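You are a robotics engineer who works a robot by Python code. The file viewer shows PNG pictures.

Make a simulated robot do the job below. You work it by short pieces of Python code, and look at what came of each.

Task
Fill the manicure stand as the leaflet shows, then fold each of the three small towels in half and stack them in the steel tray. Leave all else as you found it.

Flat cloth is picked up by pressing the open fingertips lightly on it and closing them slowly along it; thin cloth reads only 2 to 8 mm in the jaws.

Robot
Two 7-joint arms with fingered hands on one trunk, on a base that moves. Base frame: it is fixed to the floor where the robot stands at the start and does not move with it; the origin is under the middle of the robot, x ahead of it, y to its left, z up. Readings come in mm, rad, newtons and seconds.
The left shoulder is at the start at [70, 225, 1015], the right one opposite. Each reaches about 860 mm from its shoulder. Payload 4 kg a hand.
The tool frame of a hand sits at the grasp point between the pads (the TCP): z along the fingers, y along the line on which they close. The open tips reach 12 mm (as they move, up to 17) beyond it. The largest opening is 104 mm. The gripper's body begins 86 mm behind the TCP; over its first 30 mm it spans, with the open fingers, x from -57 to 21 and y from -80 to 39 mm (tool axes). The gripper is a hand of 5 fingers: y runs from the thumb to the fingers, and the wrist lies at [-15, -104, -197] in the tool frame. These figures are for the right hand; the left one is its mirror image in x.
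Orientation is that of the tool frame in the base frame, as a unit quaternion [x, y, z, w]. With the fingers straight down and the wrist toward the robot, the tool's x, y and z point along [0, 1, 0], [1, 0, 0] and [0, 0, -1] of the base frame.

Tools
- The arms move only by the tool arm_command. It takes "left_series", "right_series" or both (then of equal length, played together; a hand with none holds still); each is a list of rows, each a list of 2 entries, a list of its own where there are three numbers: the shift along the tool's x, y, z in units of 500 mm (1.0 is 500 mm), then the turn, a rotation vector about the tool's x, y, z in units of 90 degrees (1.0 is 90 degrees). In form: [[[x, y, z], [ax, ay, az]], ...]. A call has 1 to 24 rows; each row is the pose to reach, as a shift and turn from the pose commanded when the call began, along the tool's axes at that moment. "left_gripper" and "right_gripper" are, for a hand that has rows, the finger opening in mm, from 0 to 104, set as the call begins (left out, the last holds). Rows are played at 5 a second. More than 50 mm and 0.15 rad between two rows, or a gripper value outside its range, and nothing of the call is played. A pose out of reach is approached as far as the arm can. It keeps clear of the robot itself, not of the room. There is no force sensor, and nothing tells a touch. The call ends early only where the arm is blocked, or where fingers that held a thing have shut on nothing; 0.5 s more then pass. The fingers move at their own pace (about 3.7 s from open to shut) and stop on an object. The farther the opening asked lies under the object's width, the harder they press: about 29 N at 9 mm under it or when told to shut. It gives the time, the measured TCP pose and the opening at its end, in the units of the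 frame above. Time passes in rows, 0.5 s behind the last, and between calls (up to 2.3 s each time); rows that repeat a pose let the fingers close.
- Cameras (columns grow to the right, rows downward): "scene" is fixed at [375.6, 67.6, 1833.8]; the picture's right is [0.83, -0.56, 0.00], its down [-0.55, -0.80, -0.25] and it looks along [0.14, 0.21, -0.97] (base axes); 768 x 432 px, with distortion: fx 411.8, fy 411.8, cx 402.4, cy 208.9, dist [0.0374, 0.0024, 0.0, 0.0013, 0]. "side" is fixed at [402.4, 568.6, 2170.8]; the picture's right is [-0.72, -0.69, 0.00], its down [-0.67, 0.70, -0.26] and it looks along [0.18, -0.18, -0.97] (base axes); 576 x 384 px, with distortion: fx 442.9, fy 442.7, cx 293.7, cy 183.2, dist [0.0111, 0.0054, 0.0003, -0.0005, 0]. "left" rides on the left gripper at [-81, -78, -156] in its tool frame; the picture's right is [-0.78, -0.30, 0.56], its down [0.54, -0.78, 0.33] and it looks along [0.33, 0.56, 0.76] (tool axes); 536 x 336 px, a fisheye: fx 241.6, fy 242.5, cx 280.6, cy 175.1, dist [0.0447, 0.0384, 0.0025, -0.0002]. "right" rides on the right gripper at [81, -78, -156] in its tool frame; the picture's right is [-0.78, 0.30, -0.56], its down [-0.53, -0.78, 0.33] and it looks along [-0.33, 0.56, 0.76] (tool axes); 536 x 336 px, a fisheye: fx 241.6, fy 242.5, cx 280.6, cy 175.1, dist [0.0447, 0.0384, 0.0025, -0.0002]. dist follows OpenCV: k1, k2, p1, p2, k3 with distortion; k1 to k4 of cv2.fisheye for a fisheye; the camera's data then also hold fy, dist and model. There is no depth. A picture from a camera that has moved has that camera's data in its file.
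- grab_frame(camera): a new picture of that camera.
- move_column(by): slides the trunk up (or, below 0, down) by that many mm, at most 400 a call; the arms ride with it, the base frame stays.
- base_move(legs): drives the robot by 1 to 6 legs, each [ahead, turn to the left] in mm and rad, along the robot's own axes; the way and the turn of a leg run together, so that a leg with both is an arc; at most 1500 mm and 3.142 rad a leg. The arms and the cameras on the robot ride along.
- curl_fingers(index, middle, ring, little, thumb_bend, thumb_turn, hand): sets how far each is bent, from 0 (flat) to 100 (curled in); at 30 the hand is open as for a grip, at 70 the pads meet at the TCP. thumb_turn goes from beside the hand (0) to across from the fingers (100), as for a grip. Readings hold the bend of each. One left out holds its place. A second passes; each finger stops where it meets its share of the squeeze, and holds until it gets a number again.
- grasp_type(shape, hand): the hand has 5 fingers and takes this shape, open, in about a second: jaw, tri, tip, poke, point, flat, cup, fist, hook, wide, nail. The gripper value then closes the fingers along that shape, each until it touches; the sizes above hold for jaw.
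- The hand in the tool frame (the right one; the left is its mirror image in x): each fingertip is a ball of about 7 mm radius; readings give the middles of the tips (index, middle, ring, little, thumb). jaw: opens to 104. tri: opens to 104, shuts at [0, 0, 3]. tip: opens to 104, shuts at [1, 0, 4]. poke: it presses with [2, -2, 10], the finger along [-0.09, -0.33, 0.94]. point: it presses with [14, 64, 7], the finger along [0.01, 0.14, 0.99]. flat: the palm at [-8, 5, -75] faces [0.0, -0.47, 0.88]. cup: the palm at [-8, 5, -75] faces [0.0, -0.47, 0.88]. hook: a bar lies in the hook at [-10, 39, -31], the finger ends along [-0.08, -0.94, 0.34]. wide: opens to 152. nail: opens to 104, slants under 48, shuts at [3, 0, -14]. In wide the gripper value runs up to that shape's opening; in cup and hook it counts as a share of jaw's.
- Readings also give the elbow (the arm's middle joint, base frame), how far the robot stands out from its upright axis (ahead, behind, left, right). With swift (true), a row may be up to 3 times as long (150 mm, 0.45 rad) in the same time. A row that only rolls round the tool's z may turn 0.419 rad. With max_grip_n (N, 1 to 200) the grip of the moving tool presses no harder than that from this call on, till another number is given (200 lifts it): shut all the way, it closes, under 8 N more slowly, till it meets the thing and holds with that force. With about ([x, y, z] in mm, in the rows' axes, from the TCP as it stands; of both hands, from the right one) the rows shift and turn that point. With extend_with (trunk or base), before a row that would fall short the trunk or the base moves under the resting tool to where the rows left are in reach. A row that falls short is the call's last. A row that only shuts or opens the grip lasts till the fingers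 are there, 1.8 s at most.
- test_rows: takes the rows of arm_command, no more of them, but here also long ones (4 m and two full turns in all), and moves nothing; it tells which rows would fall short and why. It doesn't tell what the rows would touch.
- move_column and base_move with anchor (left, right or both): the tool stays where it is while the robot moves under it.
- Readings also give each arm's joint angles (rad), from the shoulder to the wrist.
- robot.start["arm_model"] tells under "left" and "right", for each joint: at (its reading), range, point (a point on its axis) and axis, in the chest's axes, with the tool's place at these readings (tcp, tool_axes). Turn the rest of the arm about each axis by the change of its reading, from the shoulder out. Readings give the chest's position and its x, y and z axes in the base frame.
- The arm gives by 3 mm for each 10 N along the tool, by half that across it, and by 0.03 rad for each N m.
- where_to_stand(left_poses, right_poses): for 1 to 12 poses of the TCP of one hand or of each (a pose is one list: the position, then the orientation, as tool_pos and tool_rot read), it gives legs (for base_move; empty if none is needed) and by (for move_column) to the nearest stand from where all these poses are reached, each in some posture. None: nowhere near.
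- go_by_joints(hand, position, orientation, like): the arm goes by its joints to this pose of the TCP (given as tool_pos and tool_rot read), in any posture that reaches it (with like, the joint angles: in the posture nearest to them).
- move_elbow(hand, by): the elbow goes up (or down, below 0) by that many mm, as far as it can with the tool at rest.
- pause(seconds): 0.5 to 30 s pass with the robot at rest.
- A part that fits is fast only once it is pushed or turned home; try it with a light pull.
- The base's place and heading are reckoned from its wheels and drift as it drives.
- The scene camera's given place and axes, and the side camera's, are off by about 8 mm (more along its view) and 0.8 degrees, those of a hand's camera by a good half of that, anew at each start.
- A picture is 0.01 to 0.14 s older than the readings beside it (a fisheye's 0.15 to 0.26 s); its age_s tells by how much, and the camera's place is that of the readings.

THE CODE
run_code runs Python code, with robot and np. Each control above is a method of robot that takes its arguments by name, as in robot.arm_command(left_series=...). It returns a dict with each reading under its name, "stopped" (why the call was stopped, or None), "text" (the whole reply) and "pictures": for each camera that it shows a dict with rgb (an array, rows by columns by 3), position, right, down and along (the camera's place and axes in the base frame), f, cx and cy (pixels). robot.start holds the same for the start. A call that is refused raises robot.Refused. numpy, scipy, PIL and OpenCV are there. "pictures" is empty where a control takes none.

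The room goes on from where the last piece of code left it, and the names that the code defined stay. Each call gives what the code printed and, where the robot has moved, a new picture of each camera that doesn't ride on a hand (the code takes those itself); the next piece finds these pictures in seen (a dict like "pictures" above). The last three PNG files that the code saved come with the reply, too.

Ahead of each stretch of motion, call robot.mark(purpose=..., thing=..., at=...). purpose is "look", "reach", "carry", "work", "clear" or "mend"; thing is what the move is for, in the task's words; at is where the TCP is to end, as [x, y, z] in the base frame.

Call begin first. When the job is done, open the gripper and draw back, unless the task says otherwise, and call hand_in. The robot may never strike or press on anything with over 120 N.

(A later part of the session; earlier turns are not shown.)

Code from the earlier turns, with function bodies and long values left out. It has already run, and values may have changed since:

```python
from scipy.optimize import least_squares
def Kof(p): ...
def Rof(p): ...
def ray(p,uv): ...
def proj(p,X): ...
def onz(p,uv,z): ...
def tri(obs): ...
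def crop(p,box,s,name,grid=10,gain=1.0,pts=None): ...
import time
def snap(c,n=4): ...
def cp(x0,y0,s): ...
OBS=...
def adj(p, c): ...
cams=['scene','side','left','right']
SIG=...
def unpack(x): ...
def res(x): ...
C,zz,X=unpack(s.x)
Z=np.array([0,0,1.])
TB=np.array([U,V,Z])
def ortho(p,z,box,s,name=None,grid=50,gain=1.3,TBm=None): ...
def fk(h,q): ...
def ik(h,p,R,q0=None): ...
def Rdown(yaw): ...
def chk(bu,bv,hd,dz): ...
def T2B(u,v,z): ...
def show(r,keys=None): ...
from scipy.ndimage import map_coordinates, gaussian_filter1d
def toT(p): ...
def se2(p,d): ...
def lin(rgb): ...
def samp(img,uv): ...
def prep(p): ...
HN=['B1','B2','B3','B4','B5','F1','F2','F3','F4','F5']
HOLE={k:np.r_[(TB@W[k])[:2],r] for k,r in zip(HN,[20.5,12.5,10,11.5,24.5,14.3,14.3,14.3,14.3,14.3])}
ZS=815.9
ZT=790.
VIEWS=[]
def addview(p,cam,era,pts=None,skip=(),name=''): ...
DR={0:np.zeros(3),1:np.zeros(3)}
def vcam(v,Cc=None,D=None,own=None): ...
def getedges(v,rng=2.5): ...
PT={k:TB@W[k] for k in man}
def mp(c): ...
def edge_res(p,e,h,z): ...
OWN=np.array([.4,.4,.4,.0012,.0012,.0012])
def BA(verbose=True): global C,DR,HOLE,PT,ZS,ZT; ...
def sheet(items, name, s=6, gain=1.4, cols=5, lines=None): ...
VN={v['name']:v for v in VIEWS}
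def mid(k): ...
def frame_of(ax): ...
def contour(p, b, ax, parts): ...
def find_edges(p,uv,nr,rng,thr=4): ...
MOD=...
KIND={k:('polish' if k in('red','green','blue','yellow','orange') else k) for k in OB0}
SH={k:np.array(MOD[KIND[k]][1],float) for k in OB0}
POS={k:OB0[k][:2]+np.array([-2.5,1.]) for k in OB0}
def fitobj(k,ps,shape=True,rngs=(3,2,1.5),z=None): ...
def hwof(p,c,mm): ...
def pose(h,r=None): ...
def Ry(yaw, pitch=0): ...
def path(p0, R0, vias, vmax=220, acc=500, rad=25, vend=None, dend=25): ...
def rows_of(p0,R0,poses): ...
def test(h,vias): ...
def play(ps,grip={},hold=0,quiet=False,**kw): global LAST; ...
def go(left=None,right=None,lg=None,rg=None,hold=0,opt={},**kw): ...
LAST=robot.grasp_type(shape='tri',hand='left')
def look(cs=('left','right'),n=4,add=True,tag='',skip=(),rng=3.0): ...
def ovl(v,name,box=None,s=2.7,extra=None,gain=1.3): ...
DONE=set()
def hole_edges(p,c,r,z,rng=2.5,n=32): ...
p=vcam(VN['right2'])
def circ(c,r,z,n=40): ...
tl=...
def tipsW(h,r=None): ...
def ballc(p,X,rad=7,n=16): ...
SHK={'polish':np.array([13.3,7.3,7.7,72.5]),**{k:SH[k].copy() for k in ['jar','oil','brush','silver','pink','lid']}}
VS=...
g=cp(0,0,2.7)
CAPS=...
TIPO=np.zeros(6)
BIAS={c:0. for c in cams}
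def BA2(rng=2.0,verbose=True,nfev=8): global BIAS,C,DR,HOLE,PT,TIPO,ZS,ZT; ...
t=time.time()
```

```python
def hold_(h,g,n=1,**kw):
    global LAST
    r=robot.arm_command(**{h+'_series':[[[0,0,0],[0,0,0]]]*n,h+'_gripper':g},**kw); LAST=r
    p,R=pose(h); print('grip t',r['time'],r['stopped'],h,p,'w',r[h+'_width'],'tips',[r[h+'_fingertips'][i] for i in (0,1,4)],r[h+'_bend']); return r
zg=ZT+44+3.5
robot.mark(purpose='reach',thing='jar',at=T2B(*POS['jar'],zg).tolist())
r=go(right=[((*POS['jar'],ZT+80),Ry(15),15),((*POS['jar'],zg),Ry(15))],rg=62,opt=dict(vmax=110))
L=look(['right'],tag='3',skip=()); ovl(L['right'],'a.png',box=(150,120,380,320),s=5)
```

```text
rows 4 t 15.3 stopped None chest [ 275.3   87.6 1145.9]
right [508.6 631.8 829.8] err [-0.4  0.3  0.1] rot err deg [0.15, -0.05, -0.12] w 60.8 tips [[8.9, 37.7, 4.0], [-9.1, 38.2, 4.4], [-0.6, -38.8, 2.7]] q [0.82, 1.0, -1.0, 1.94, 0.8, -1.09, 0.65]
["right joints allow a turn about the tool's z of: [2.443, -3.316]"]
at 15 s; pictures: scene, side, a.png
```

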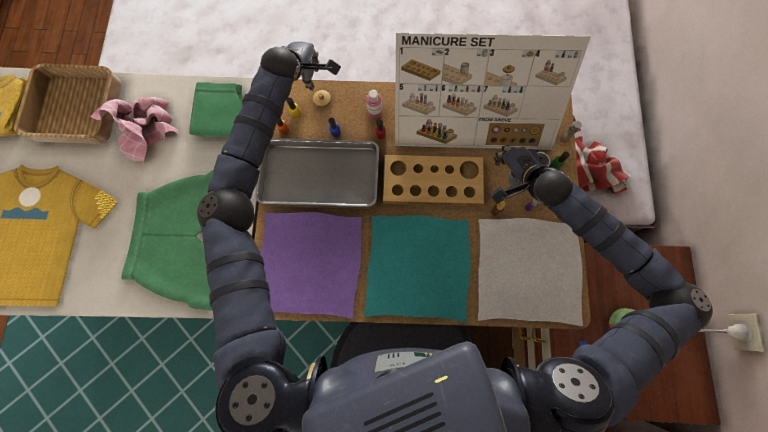

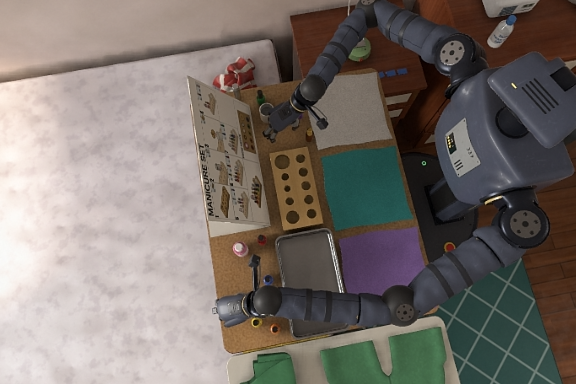

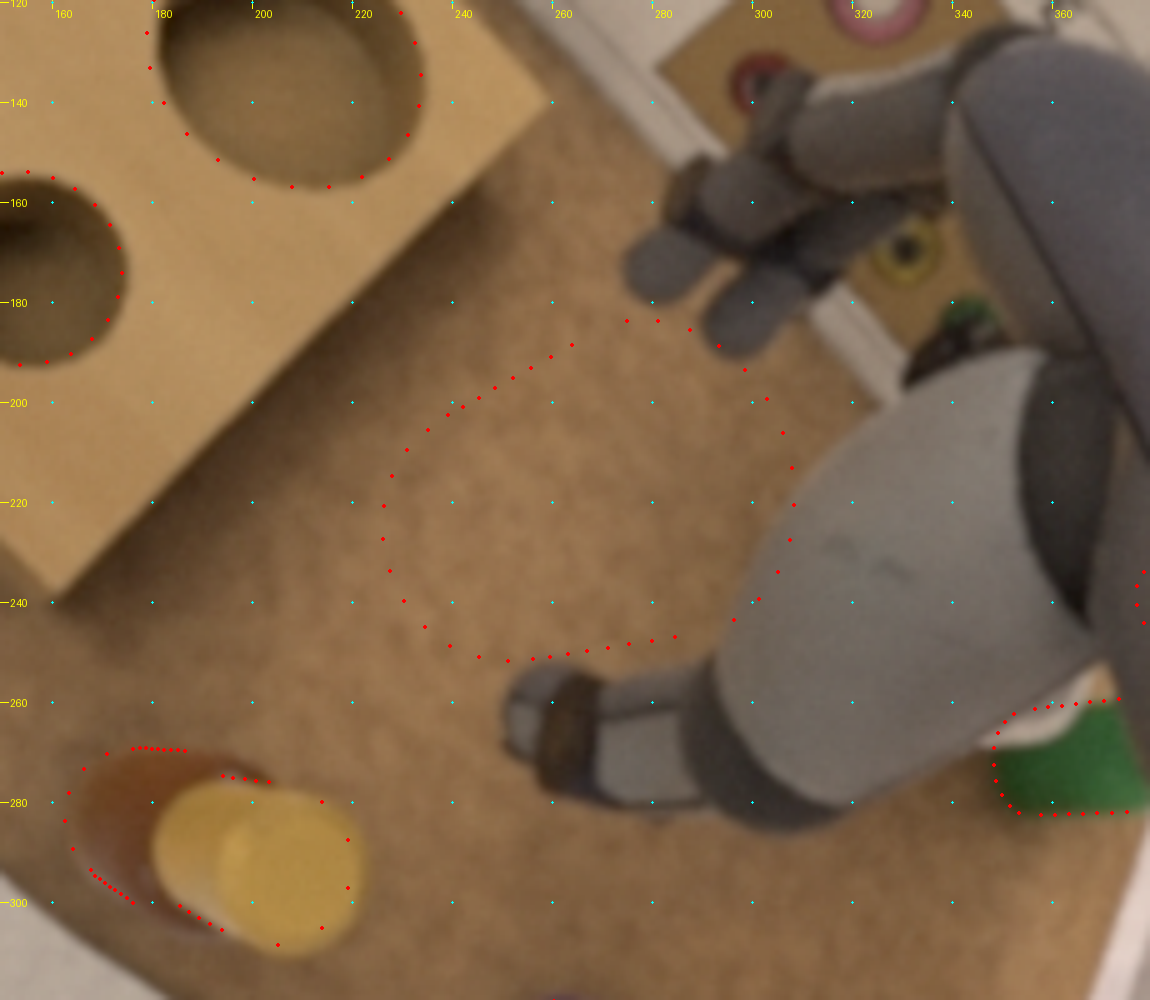

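```python
L=look(['scene','side','left'],tag='3',n=6,add=False)
ovl(L['side'],'a.png',box=(225,70,345,170),s=11,gain=1.6)
ovl(L['scene'],'b.png',box=(470,110,610,230),s=9,gain=1.6)
ovl(VN['right3'],'c.png',gain=1.5)
print(LAST['text'])
```

```text
time: 15.3
left_tool_pos: [513.2, 694.4, 893.9]
left_tool_rot: [0.302, 0.953, -0.001, -0.001]
left_width: 35.6
left_shape: tri
left_bend: [56.0, 56.0, 95.0, 96.0, 57.0, 100.0]
left_fingertips: [[-9.1, 25.1, 4.1], [8.8, 25.1, 2.9], [25.3, -7.2, -54.7], [35.8, -7.5, -62.2], [0.0, -25.4, 2.5]]
left_joint angles: [1.337, 0.415, -1.178, 0.766, 1.009, -1.0, 0.354]
left_elbow: [198.0, 419.0, 1081.0]
right_tool_pos: [780.9, 219.0, 829.8]
right_tool_rot: [0.179, 0.984, 0.001, 0.001]
right_width: 60.8
right_shape: tri
right_bend: [46.0, 46.0, 95.0, 96.0, 47.0, 100.0]
right_fingertips: [[8.9, 37.7, 4.0], [-9.1, 38.2, 4.4], [-24.6, -6.7, -56.4], [-36.8, -8.2, -61.3], [-0.6, -38.8, 2.7]]
right_joint angles: [0.822, 1.002, -1.005, 1.941, 0.801, -1.087, 0.651]
right_elbow: [795.0, -185.0, 1022.0]
right joints allow a turn about the tool's z of: [2.443, -3.316]
trunk travel left (down, up): [-640.0, 300.0]
robot x, y, heading: [266.3, -81.6, 0.963]
stands out: [840.0, 270.0, 400.0, 580.0]
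chest position: [275.0, -88.5, 1145.9]
chest axes: [[0.5722, 0.8201, -0.0001], [-0.8201, 0.5721, 0.0106], [0.0088, -0.006, 0.9999]]
at 15 s; pictures: a.png, b.png, c.png
```

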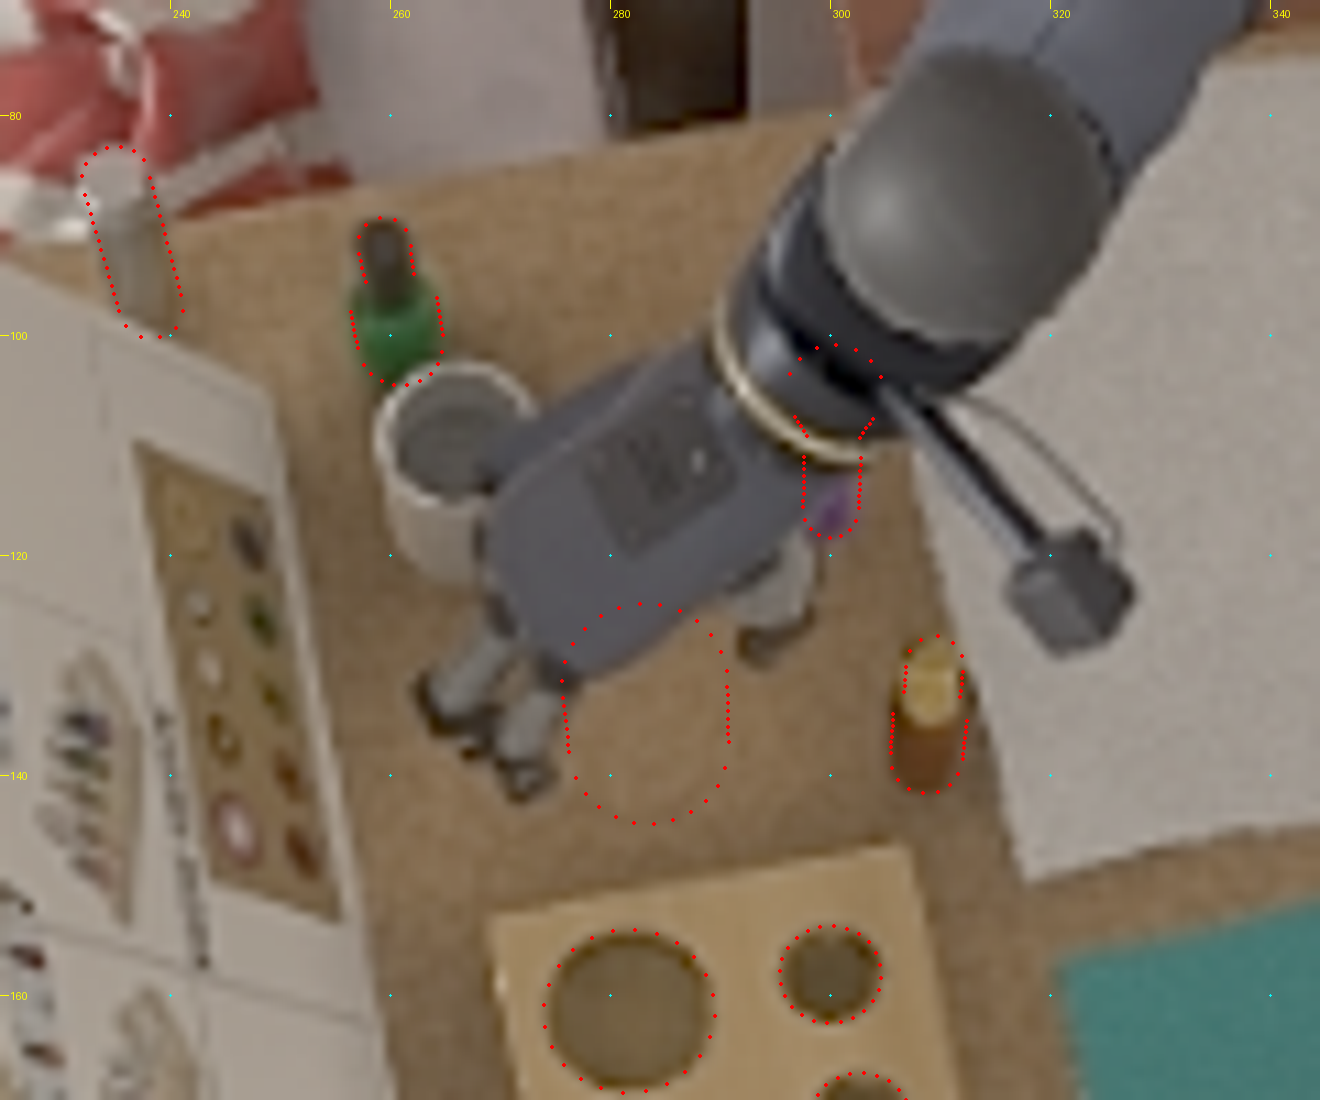

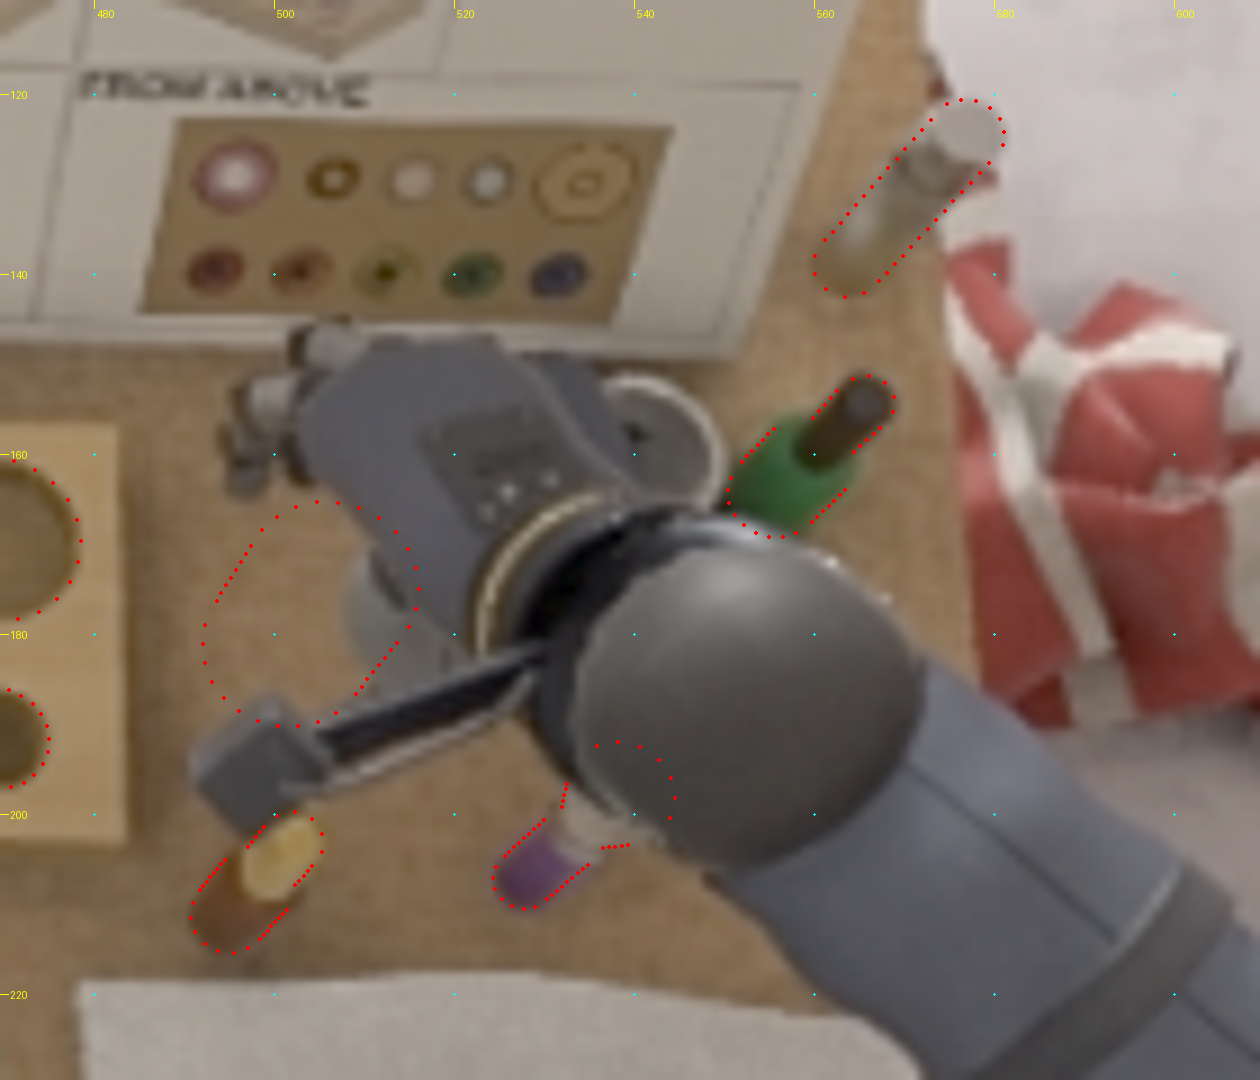

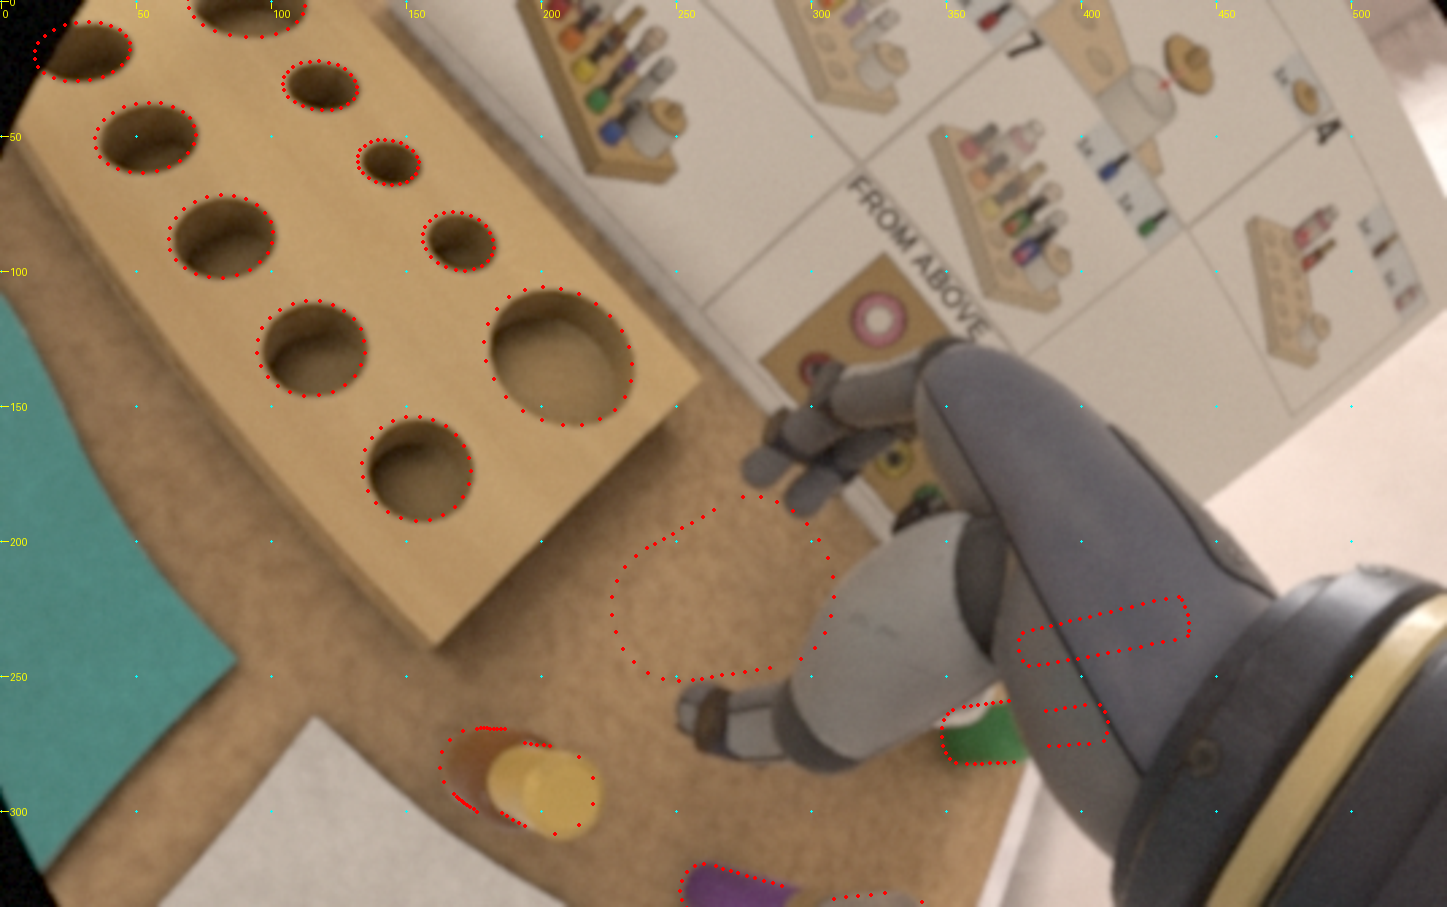

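```python
g=cp(225,70,11); X=onz(vcam(VN['side3']),g(458,438),ZT+57); print(X)
g=cp(470,110,9); print(onz(vcam(VN['scene3']),g(640,452),ZT+57))
POS['jar']=X[:2]
p=vcam(VN['right3']); pp,R=pose('right')
for uv in [(333,194),(340,186)]:
    d=R.T@ray(p,uv); o=R.T@(p['position']-pp); print('ring knuckle',o+d*(-24-o[0])/d[0])
robot.mark(purpose='mend',thing='jar (it has moved)',at=T2B(*POS['jar'],880).tolist())
r=go(right=[((512,634,884),Ry(18),30),((*POS['jar'],884),Ry(30))],rg=66,opt=dict(vmax=160))
L=look(['right'],tag='4'); L.update(look(['scene','side'],tag='4'))
ovl(L['right'],'a.png')
```

```text
[595.6 671.  839.2]
[597.  672.3 839.2]
ring knuckle [-24.   25.1 -32.5]
ring knuckle [-24.   30.5 -38.9]
rows 7 t 17.1 stopped None chest [ 275.4   87.7 1145. ]
right [595.3 671.3 884.7] err [-0.3  0.3  0.7] rot err deg [-0.28, 0.23, -0.0] w 64.5 tips [[7.8, 40.2, 4.0], [-9.4, 40.3, 4.2], [1.0, -40.1, 2.6]] q [0.97, 1.1, -0.95, 1.66, 1.35, -1.03, -0.06]
["right joints allow a turn about the tool's z of: [3.142, -2.618]"]
at 17 s; pictures: scene, side, a.png
```

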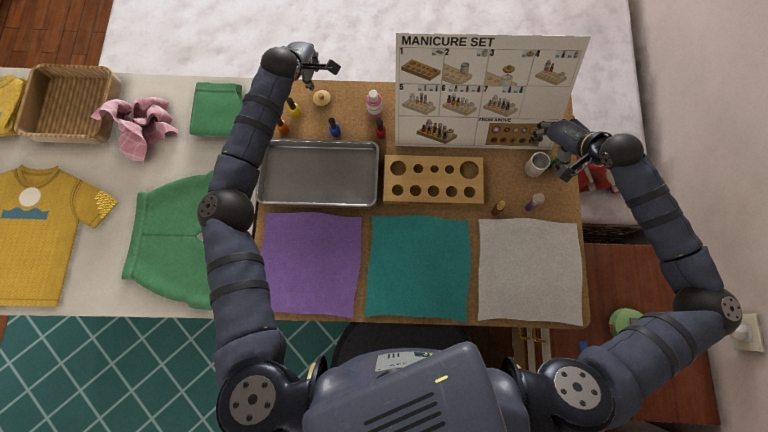

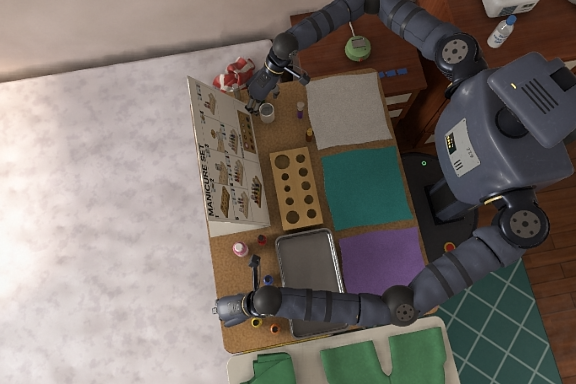

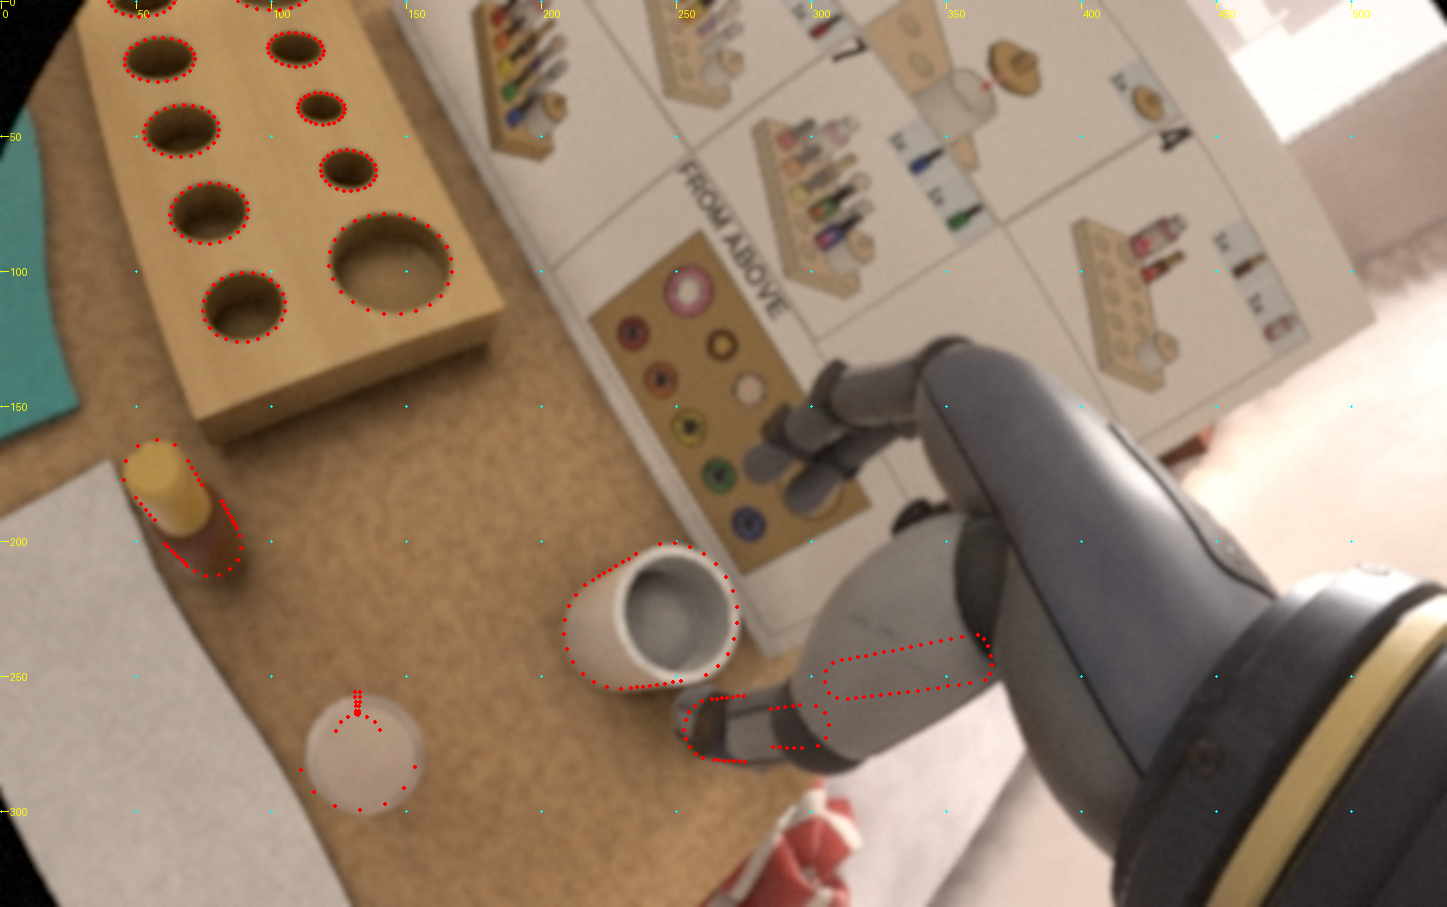

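```python
KIND['jar0']='jar'; POS['jar0']=np.array([508.92,631.45]); SH['jar0']=SHK['jar']; VS['jar0']=VS['jar']; DONE.add('jar0')
VIEWS.append(VN['scene4']); VN['scene4']['edges']={}
VS['jar']=['right4','scene4']; VS['oil']=['left0','scene1','right2','right4']
g=cp(0,0,2.7); CAPS['brush']={'right4':g(365,754)}
BA2(2.5,False,3)
for v in VIEWS:
    if v['edges']: getedges(v,1.6)
BA2(1.6,True,4)
zg=ZT+46+3.5
robot.mark(purpose='reach',thing='jar',at=T2B(*POS['jar'],zg).tolist())
r=go(right=[((*POS['jar'],ZT+85),Ry(30),15),((*POS['jar'],zg),Ry(30))],rg=60,opt=dict(vmax=110))
L=look(['right'],tag='5',add=False); ovl(L['right'],'a.png',box=(150,120,380,320),s=5)
```

```text
{'prior': 0.58, 'scene1 holes': 0.21, 'scene1 pts': 0.44, 'side1 holes': 0.28, 'side1 pts': 0.47, 'left0 holes': 0.24, 'left0 pts': 0.57, 'right0 pts': 0.64, 'left1 holes': 0.2, 'left1 pts': 0.89, 'right1 holes': 0.2, 'right1 pts': 0.48, 'right2 holes': 0.22, 'right2 tips': 0.74, 'left2 tips': 0.43, 'right3 holes': 0.24, 'right4 holes': 0.2, 'right4 obj': 0.36, 'scene4 obj': 0.17, 'left0 obj': 0.29, 'scene1 obj': 0.3, 'right2 obj': 0.35, 'right4 caps': 0.39, 'right1 obj': 0.38, 'scene0 obj': 0.37, 'side1 obj': 0.32, 'left1 obj': 0.3, 'side1 caps': 0.48, 'left2 caps': 0.46, 'left2 obj': 0.42}
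ZS,ZT 810.7445102959796 782.0917453206573 [1.6 1.7] [0.5 0.9 0.1] tipo [-0.8  0.9 -1.   0.5 -0.2  0.3] step 0.046602416320392664
scene [-9.8  2.5 14.5] [0.45, 0.01, -0.36]
side [-0.2  4.5 -6.4] [-0.23, 0.03, 0.27]
left [3.7 3.9 3.9] [0.28, 0.54, 0.29]
right [2.6 2.1 0.6] [-0.41, -0.11, 0.07]
left0 [0.3 0.2 0.3 0.4 0.2 0.3]
right0 [-0.2  0.2  0.4 -0.6  0.1 -0.5]
left1 [ 0.5 -0.2 -0.  -0.1  0.8 -0.3]
right1 [ 0.6 -0.   0.1  0.3  0.6  0.6]
right2 [ 1.3  0.3 -0.8  0.1  0.1  0.1]
left2 [-0.6 -0.  -0.1  0.  -0.7  0.1]
right3 [-1.3 -0.9 -0.7  0.4 -1.  -0. ]
right4 [-0.   0.4  0.8 -0.4  0.3 -0.2]
B1 [236.06, 655.94, 21.05]
B2 [287.92, 655.44, 12.97]
B3 [329.97, 655.01, 10.48]
B4 [369.06, 654.55, 12.02]
B5 [420.29, 654.02, 25.19]
F1 [235.3, 595.83, 15.0]
F2 [281.37, 595.3, 15.04]
F3 [327.43, 594.83, 15.07]
F4 [373.55, 594.33, 15.09]
F5 [419.64, 593.85, 15.1]
jar [596.79, 670.98] [24.22, 58.12]
oil [489.54, 549.72] [10.95, 8.23, 82.26]
brush [575.48, 562.67] [8.64, 9.41, 13.44, 91.78]
silver [682.33, 755.62] [9.88, 90.07]
green [655.03, 681.81] [13.3, 7.33, 7.74, 74.24]
red [186.3, 762.71] [13.3, 7.33, 7.74, 74.24]
blue [62.69, 766.01] [13.3, 7.33, 7.74, 74.24]
yellow [-49.24, 820.07] [13.3, 7.33, 7.74, 74.24]
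orange [-78.21, 770.09] [13.3, 7.33, 7.74, 74.24]
pink [167.67, 830.21] [20.31, 11.87, 95.98]
lid [19.15, 865.16] [24.58, 10.84, 6.69, 26.41]
jar0 [509.29, 631.62] [24.22, 58.12]
rows 4 t 18.2 stopped None chest [ 275.4   87.7 1145. ]
right [597.6 670.9 830.7] err [ 0.8 -0.1 -0.9] rot err deg [0.22, -0.13, 0.34] w 58.9 tips [[8.7, 37.2, 4.2], [-9.2, 37.0, 3.4], [0.1, -37.0, 2.7]] q [0.88, 1.08, -0.97, 1.61, 1.31, -0.91, -0.1]
["right joints allow a turn about the tool's z of: [3.142, -2.443]"]
at 18 s; pictures: scene, side, a.png
```

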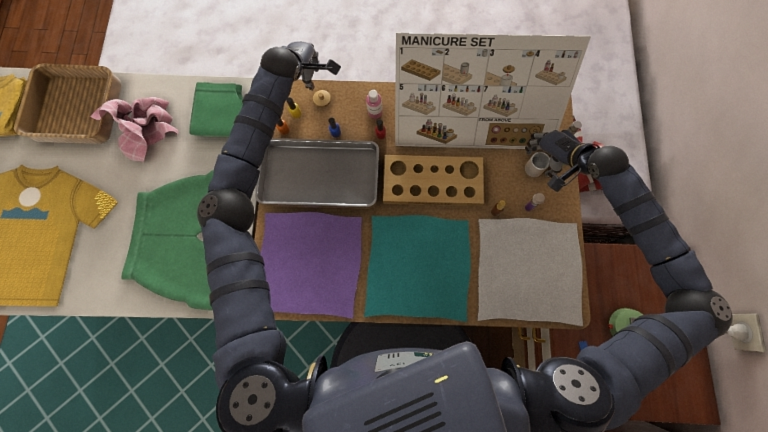

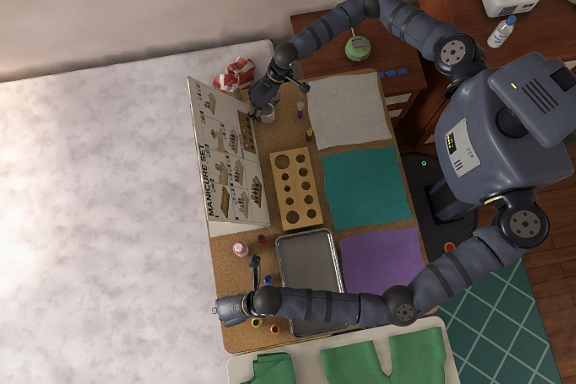

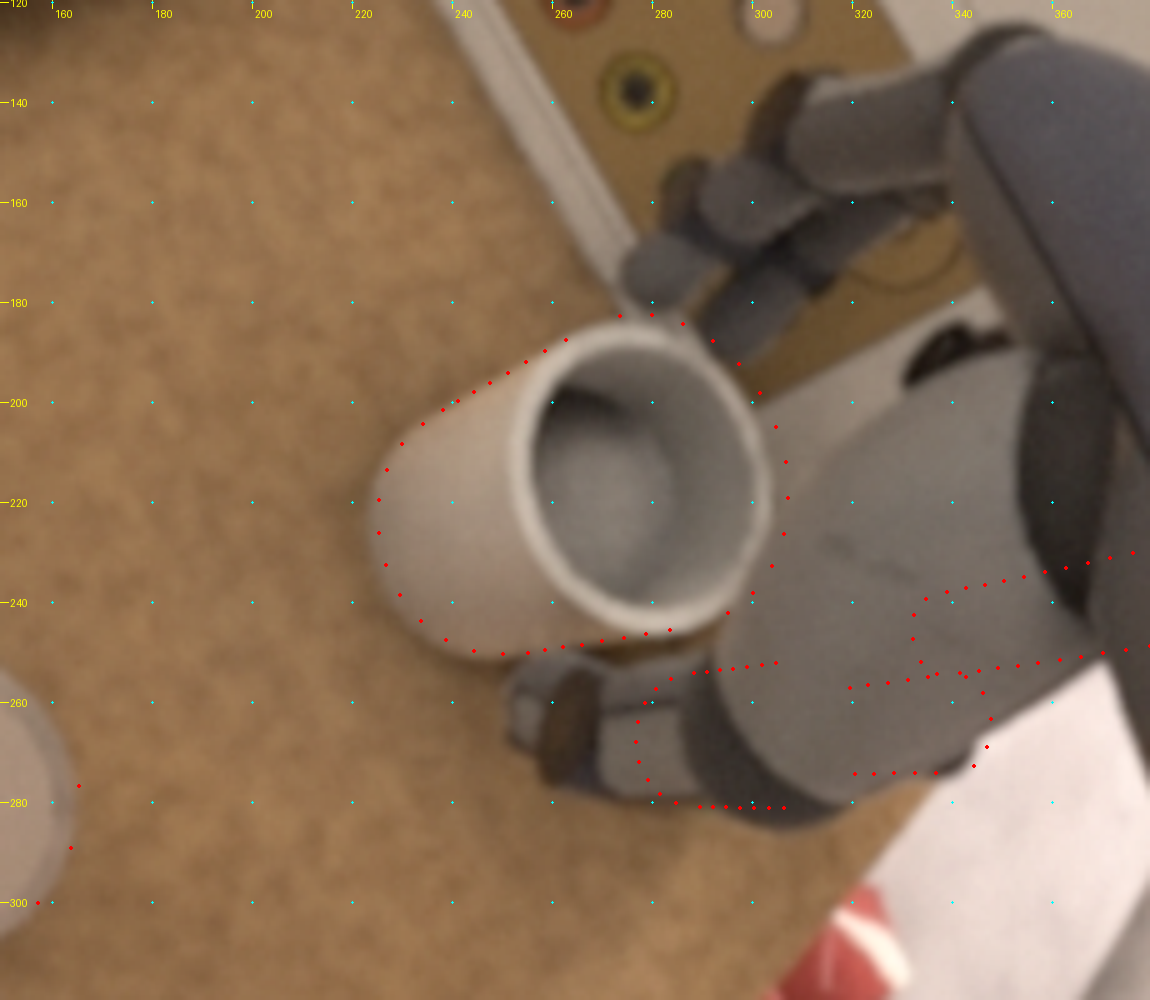

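```python
r0_=robot.grab_frame(camera='right'); print(r0_['text'],r0_['taken'],r0_['pictures']['right']['age_s'])
p=snap('right',4); print(np.abs(p['rgb'].astype(float)-VN['right5']['raw']['rgb']).mean(), TB@p['position']-VN['right5']['raw']['position'])
r=hold_('right',0,max_grip_n=10)
L=look(['right'],tag='6',add=False); ovl(L['right'],'a.png',box=(150,120,380,320),s=5)
```

```text
taken  0.196
2.0229951433309643 [0. 0. 0.]
grip t 19.9 None right [597.2 671.1 830.8] w 37.5 tips [[9.3, 24.6, 4.1], [-8.3, 23.7, 3.5], [-0.3, -29.0, 2.4]] [56.0, 56.0, 98.0, 99.0, 55.0, 100.0]
at 20 s; pictures: scene, side, a.png
```

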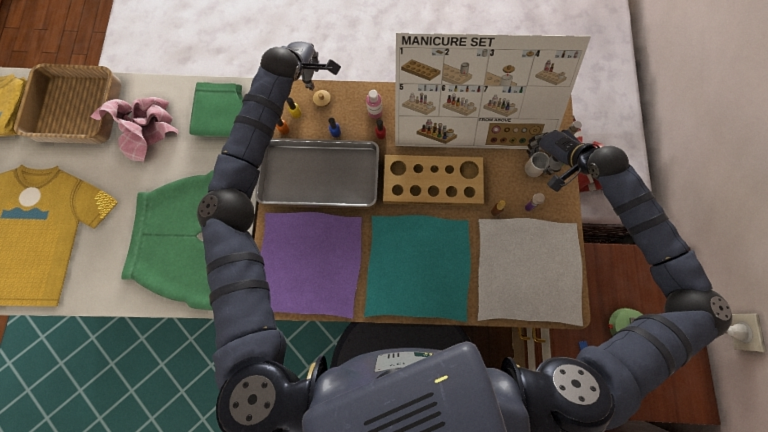

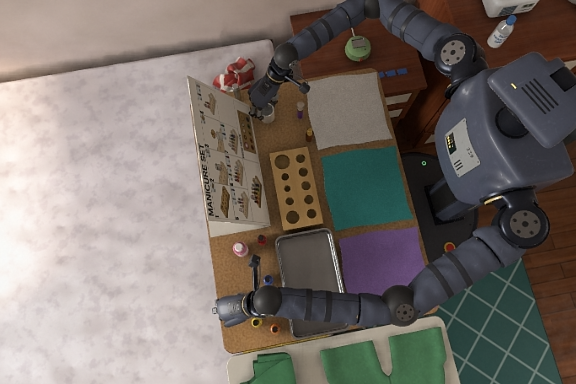

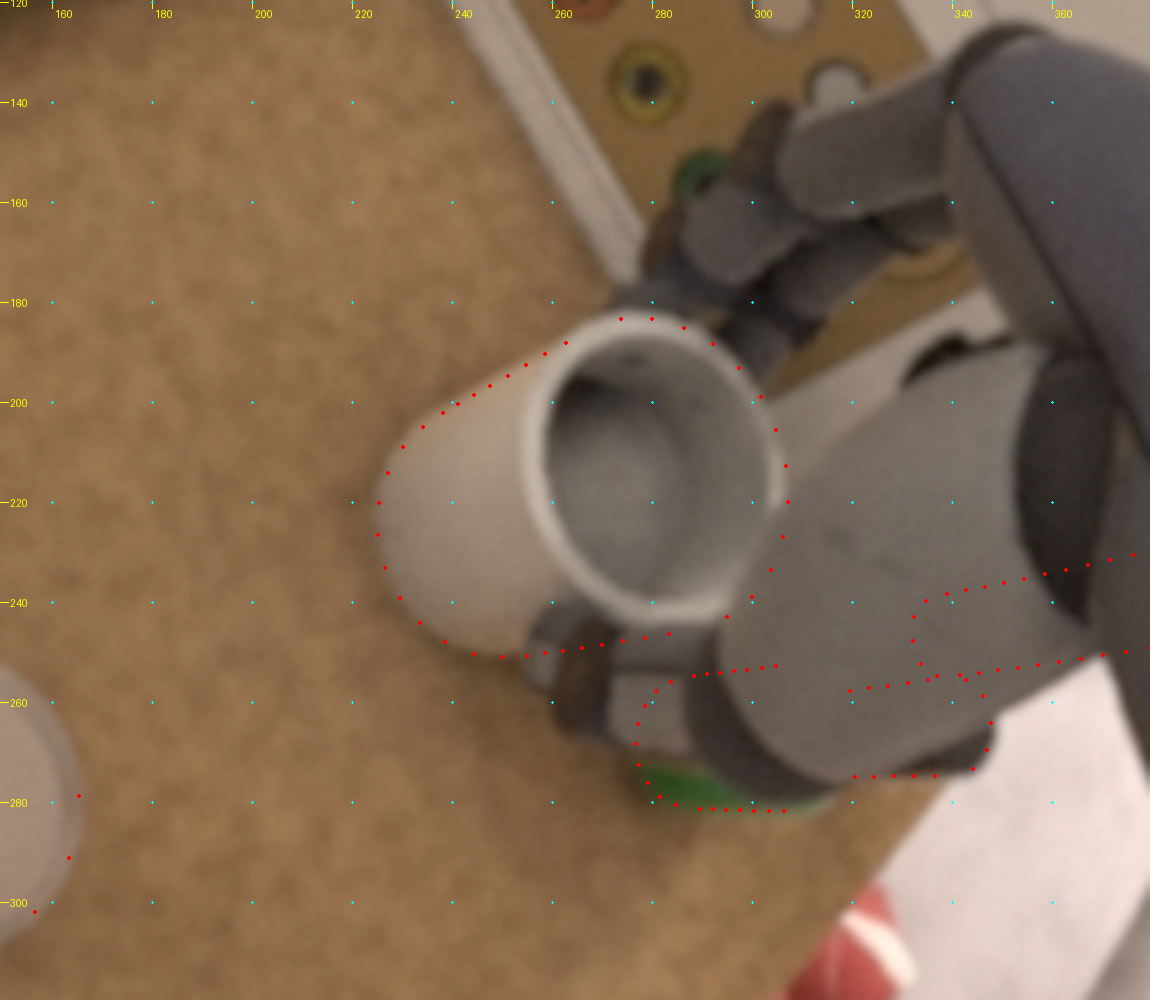

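```python
v=VN['right6']; p=vcam(v)
def fitcirc3(p,c,r,z,rng=3,n=40,sign=None):
    for rg_ in (rng,2,1.2):
        uv,nr=contour(p,np.r_[c,z],Z,[('all',0,r,n)]); e,ok,st=find_edges(p,uv,nr,rg_)
        s=least_squares(lambda y:np.sum((e-contour(p,np.r_[y[:2],z],Z,[('all',0,y[2],n)])[0])*nr,1)[ok],np.r_[c,r],loss='cauchy',f_scale=.3)
        c,r=s.x[:2],s.x[2]
    return c,r,np.median(np.abs(s.fun)),ok.sum()
for z in (ZT+56,ZT+58): print(fitcirc3(p,POS['jar'],20.3,z))
sheet([(p,pose('right')[0],60,[('red',ballc(p,tipsW('right')[[0,1,4]]))]),(vcam(VN['right5']),pose('right')[0],60,[('red',ballc(vcam(VN['right5']),tipsW('right',VN['right5']['r'])[[0,1,4]]))])],'a.png',s=750,gain=1.7)
L=look(['scene','side'],tag='6',n=8)
sheet([(vcam(L[c]),np.r_[POS['jar'],ZT+40],24,[('red',ballc(vcam(L[c]),tipsW('right')[[0,1,4]])),('cyan',proj(vcam(L[c]),circ(POS['jar'],24,ZT+57)))]) for c in L],'b.png',s=700,gain=1.7)
```

```text
(array([596.4, 672.3]), np.float64(20.88478326527907), np.float64(0.11355234448030976), np.int64(36))
(array([596. , 670.9]), np.float64(20.60077509165849), np.float64(0.11355232959463568), np.int64(36))
at 20 s; pictures: a.png, b.png
```

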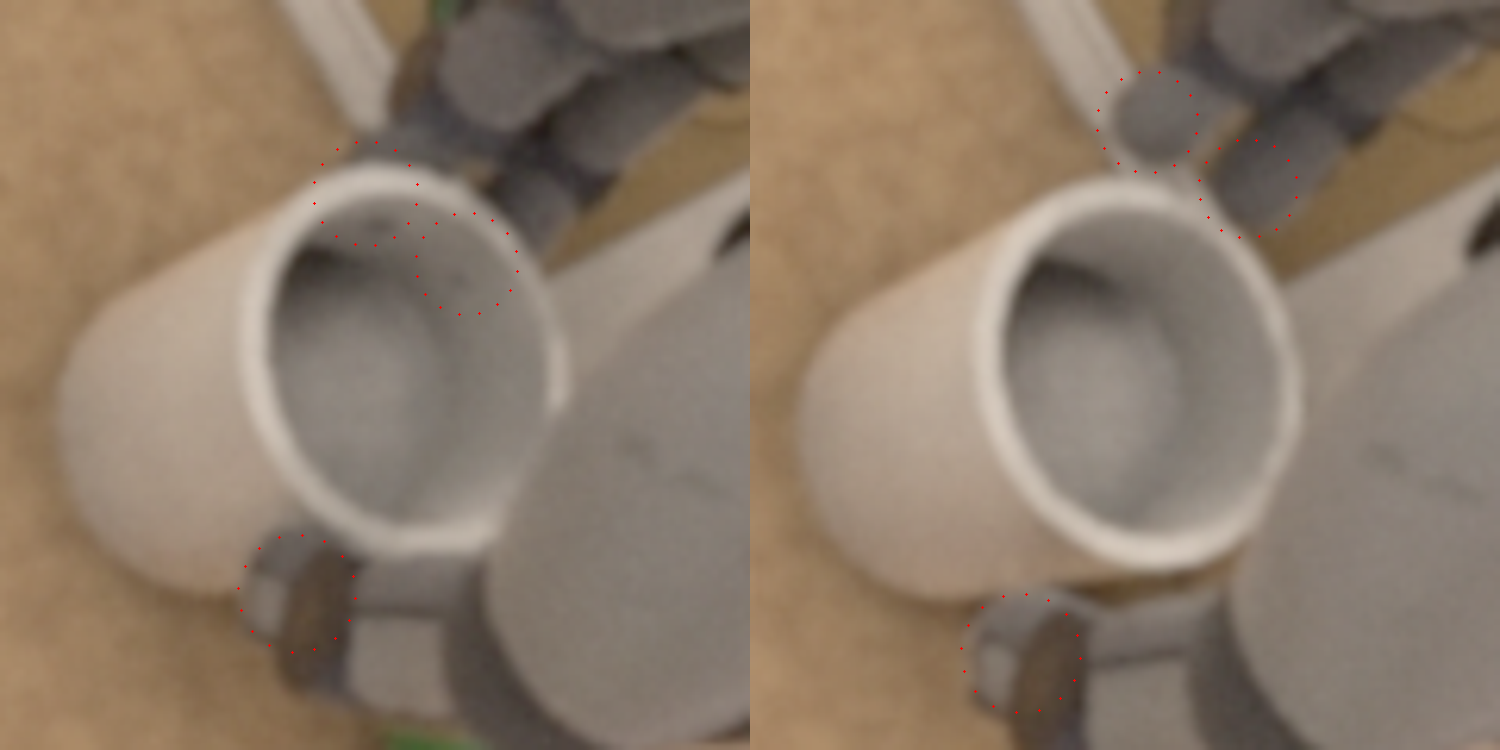

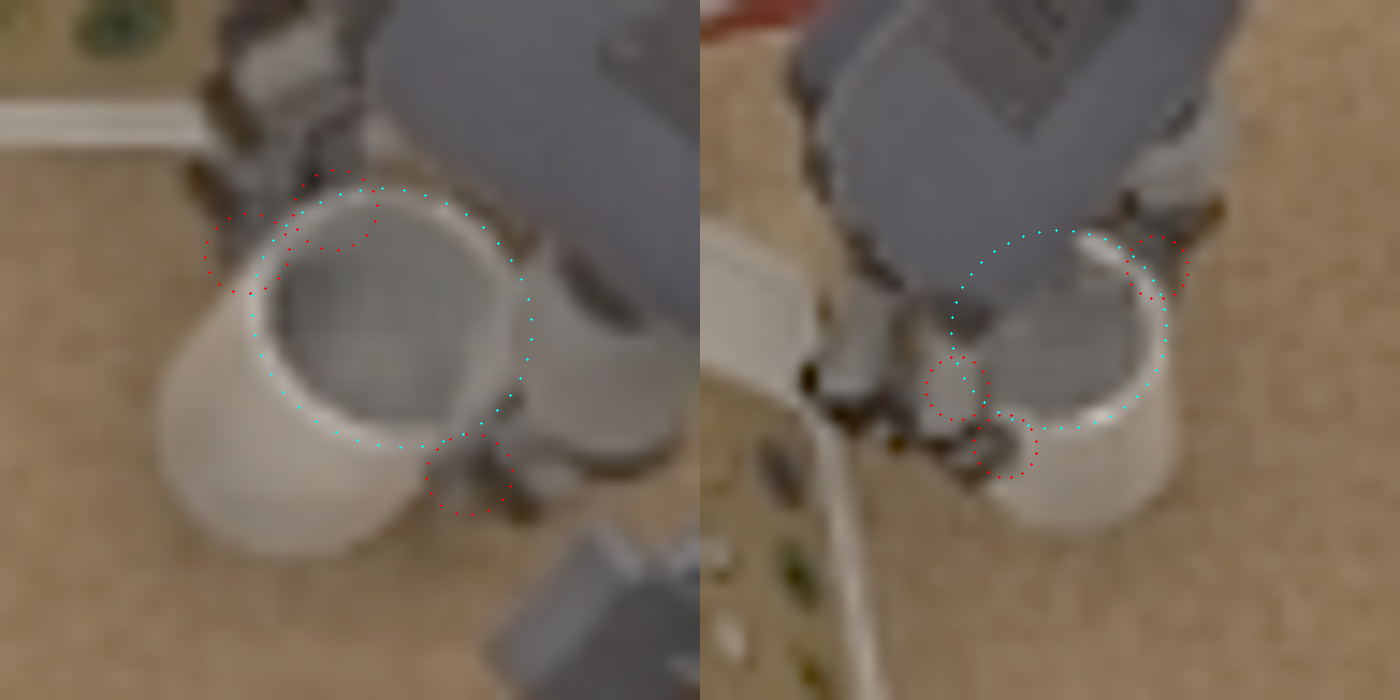

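```python
p0,R0=pose('right'); GR={'right':dict(k='jar',b=R0.T@(np.r_[596.6,671.2,ZT]-p0),a=R0.T@Z)}
def tcp_for(h,base,R): return np.array(base,float)-R@GR[h]['b']
tgt=tcp_for('right',np.r_[HOLE['B5'][:2],ZS+6],Ry(30))
robot.mark(purpose='carry',thing='jar',at=T2B(*(tgt-[0,0,24])).tolist())
r=go(right=[(p0+[0,0,55],Ry(30),30),(tgt+[0,0,20],Ry(30),20),(tgt,Ry(30))],hold=1,opt=dict(vmax=180))
L=look(['right','scene','side'],tag='7',skip=('B5',),add=False)
def held_pred(h,r=None):
    p,R=pose(h,r); return p+R@GR[h]['b'],R@GR[h]['a']
b,a=held_pred('right'); DONE.add('jar')
ovl(L['right'],'a.png',box=(100,90,380,320),s=4.8,extra=contour(vcam(L['right']),b,a,MOD['jar'][0](SHK['jar']))[0])
```

```text
rows 11 t 22.3 stopped None chest [ 275.3   87.8 1145.5]
right [420.6 654.3 865.1] err [-0.3  0.2 -0.4] rot err deg [-0.29, -0.19, -0.23] w 37.8 tips [[9.3, 24.6, 4.1], [-8.8, 24.2, 4.4], [0.6, -27.6, 2.8]] q [0.99, 0.79, -1.06, 1.84, 0.94, -1.16, 0.44]
["right joints allow a turn about the tool's z of: [2.618, -3.142]"]
at 22 s; pictures: scene, side, a.png
```

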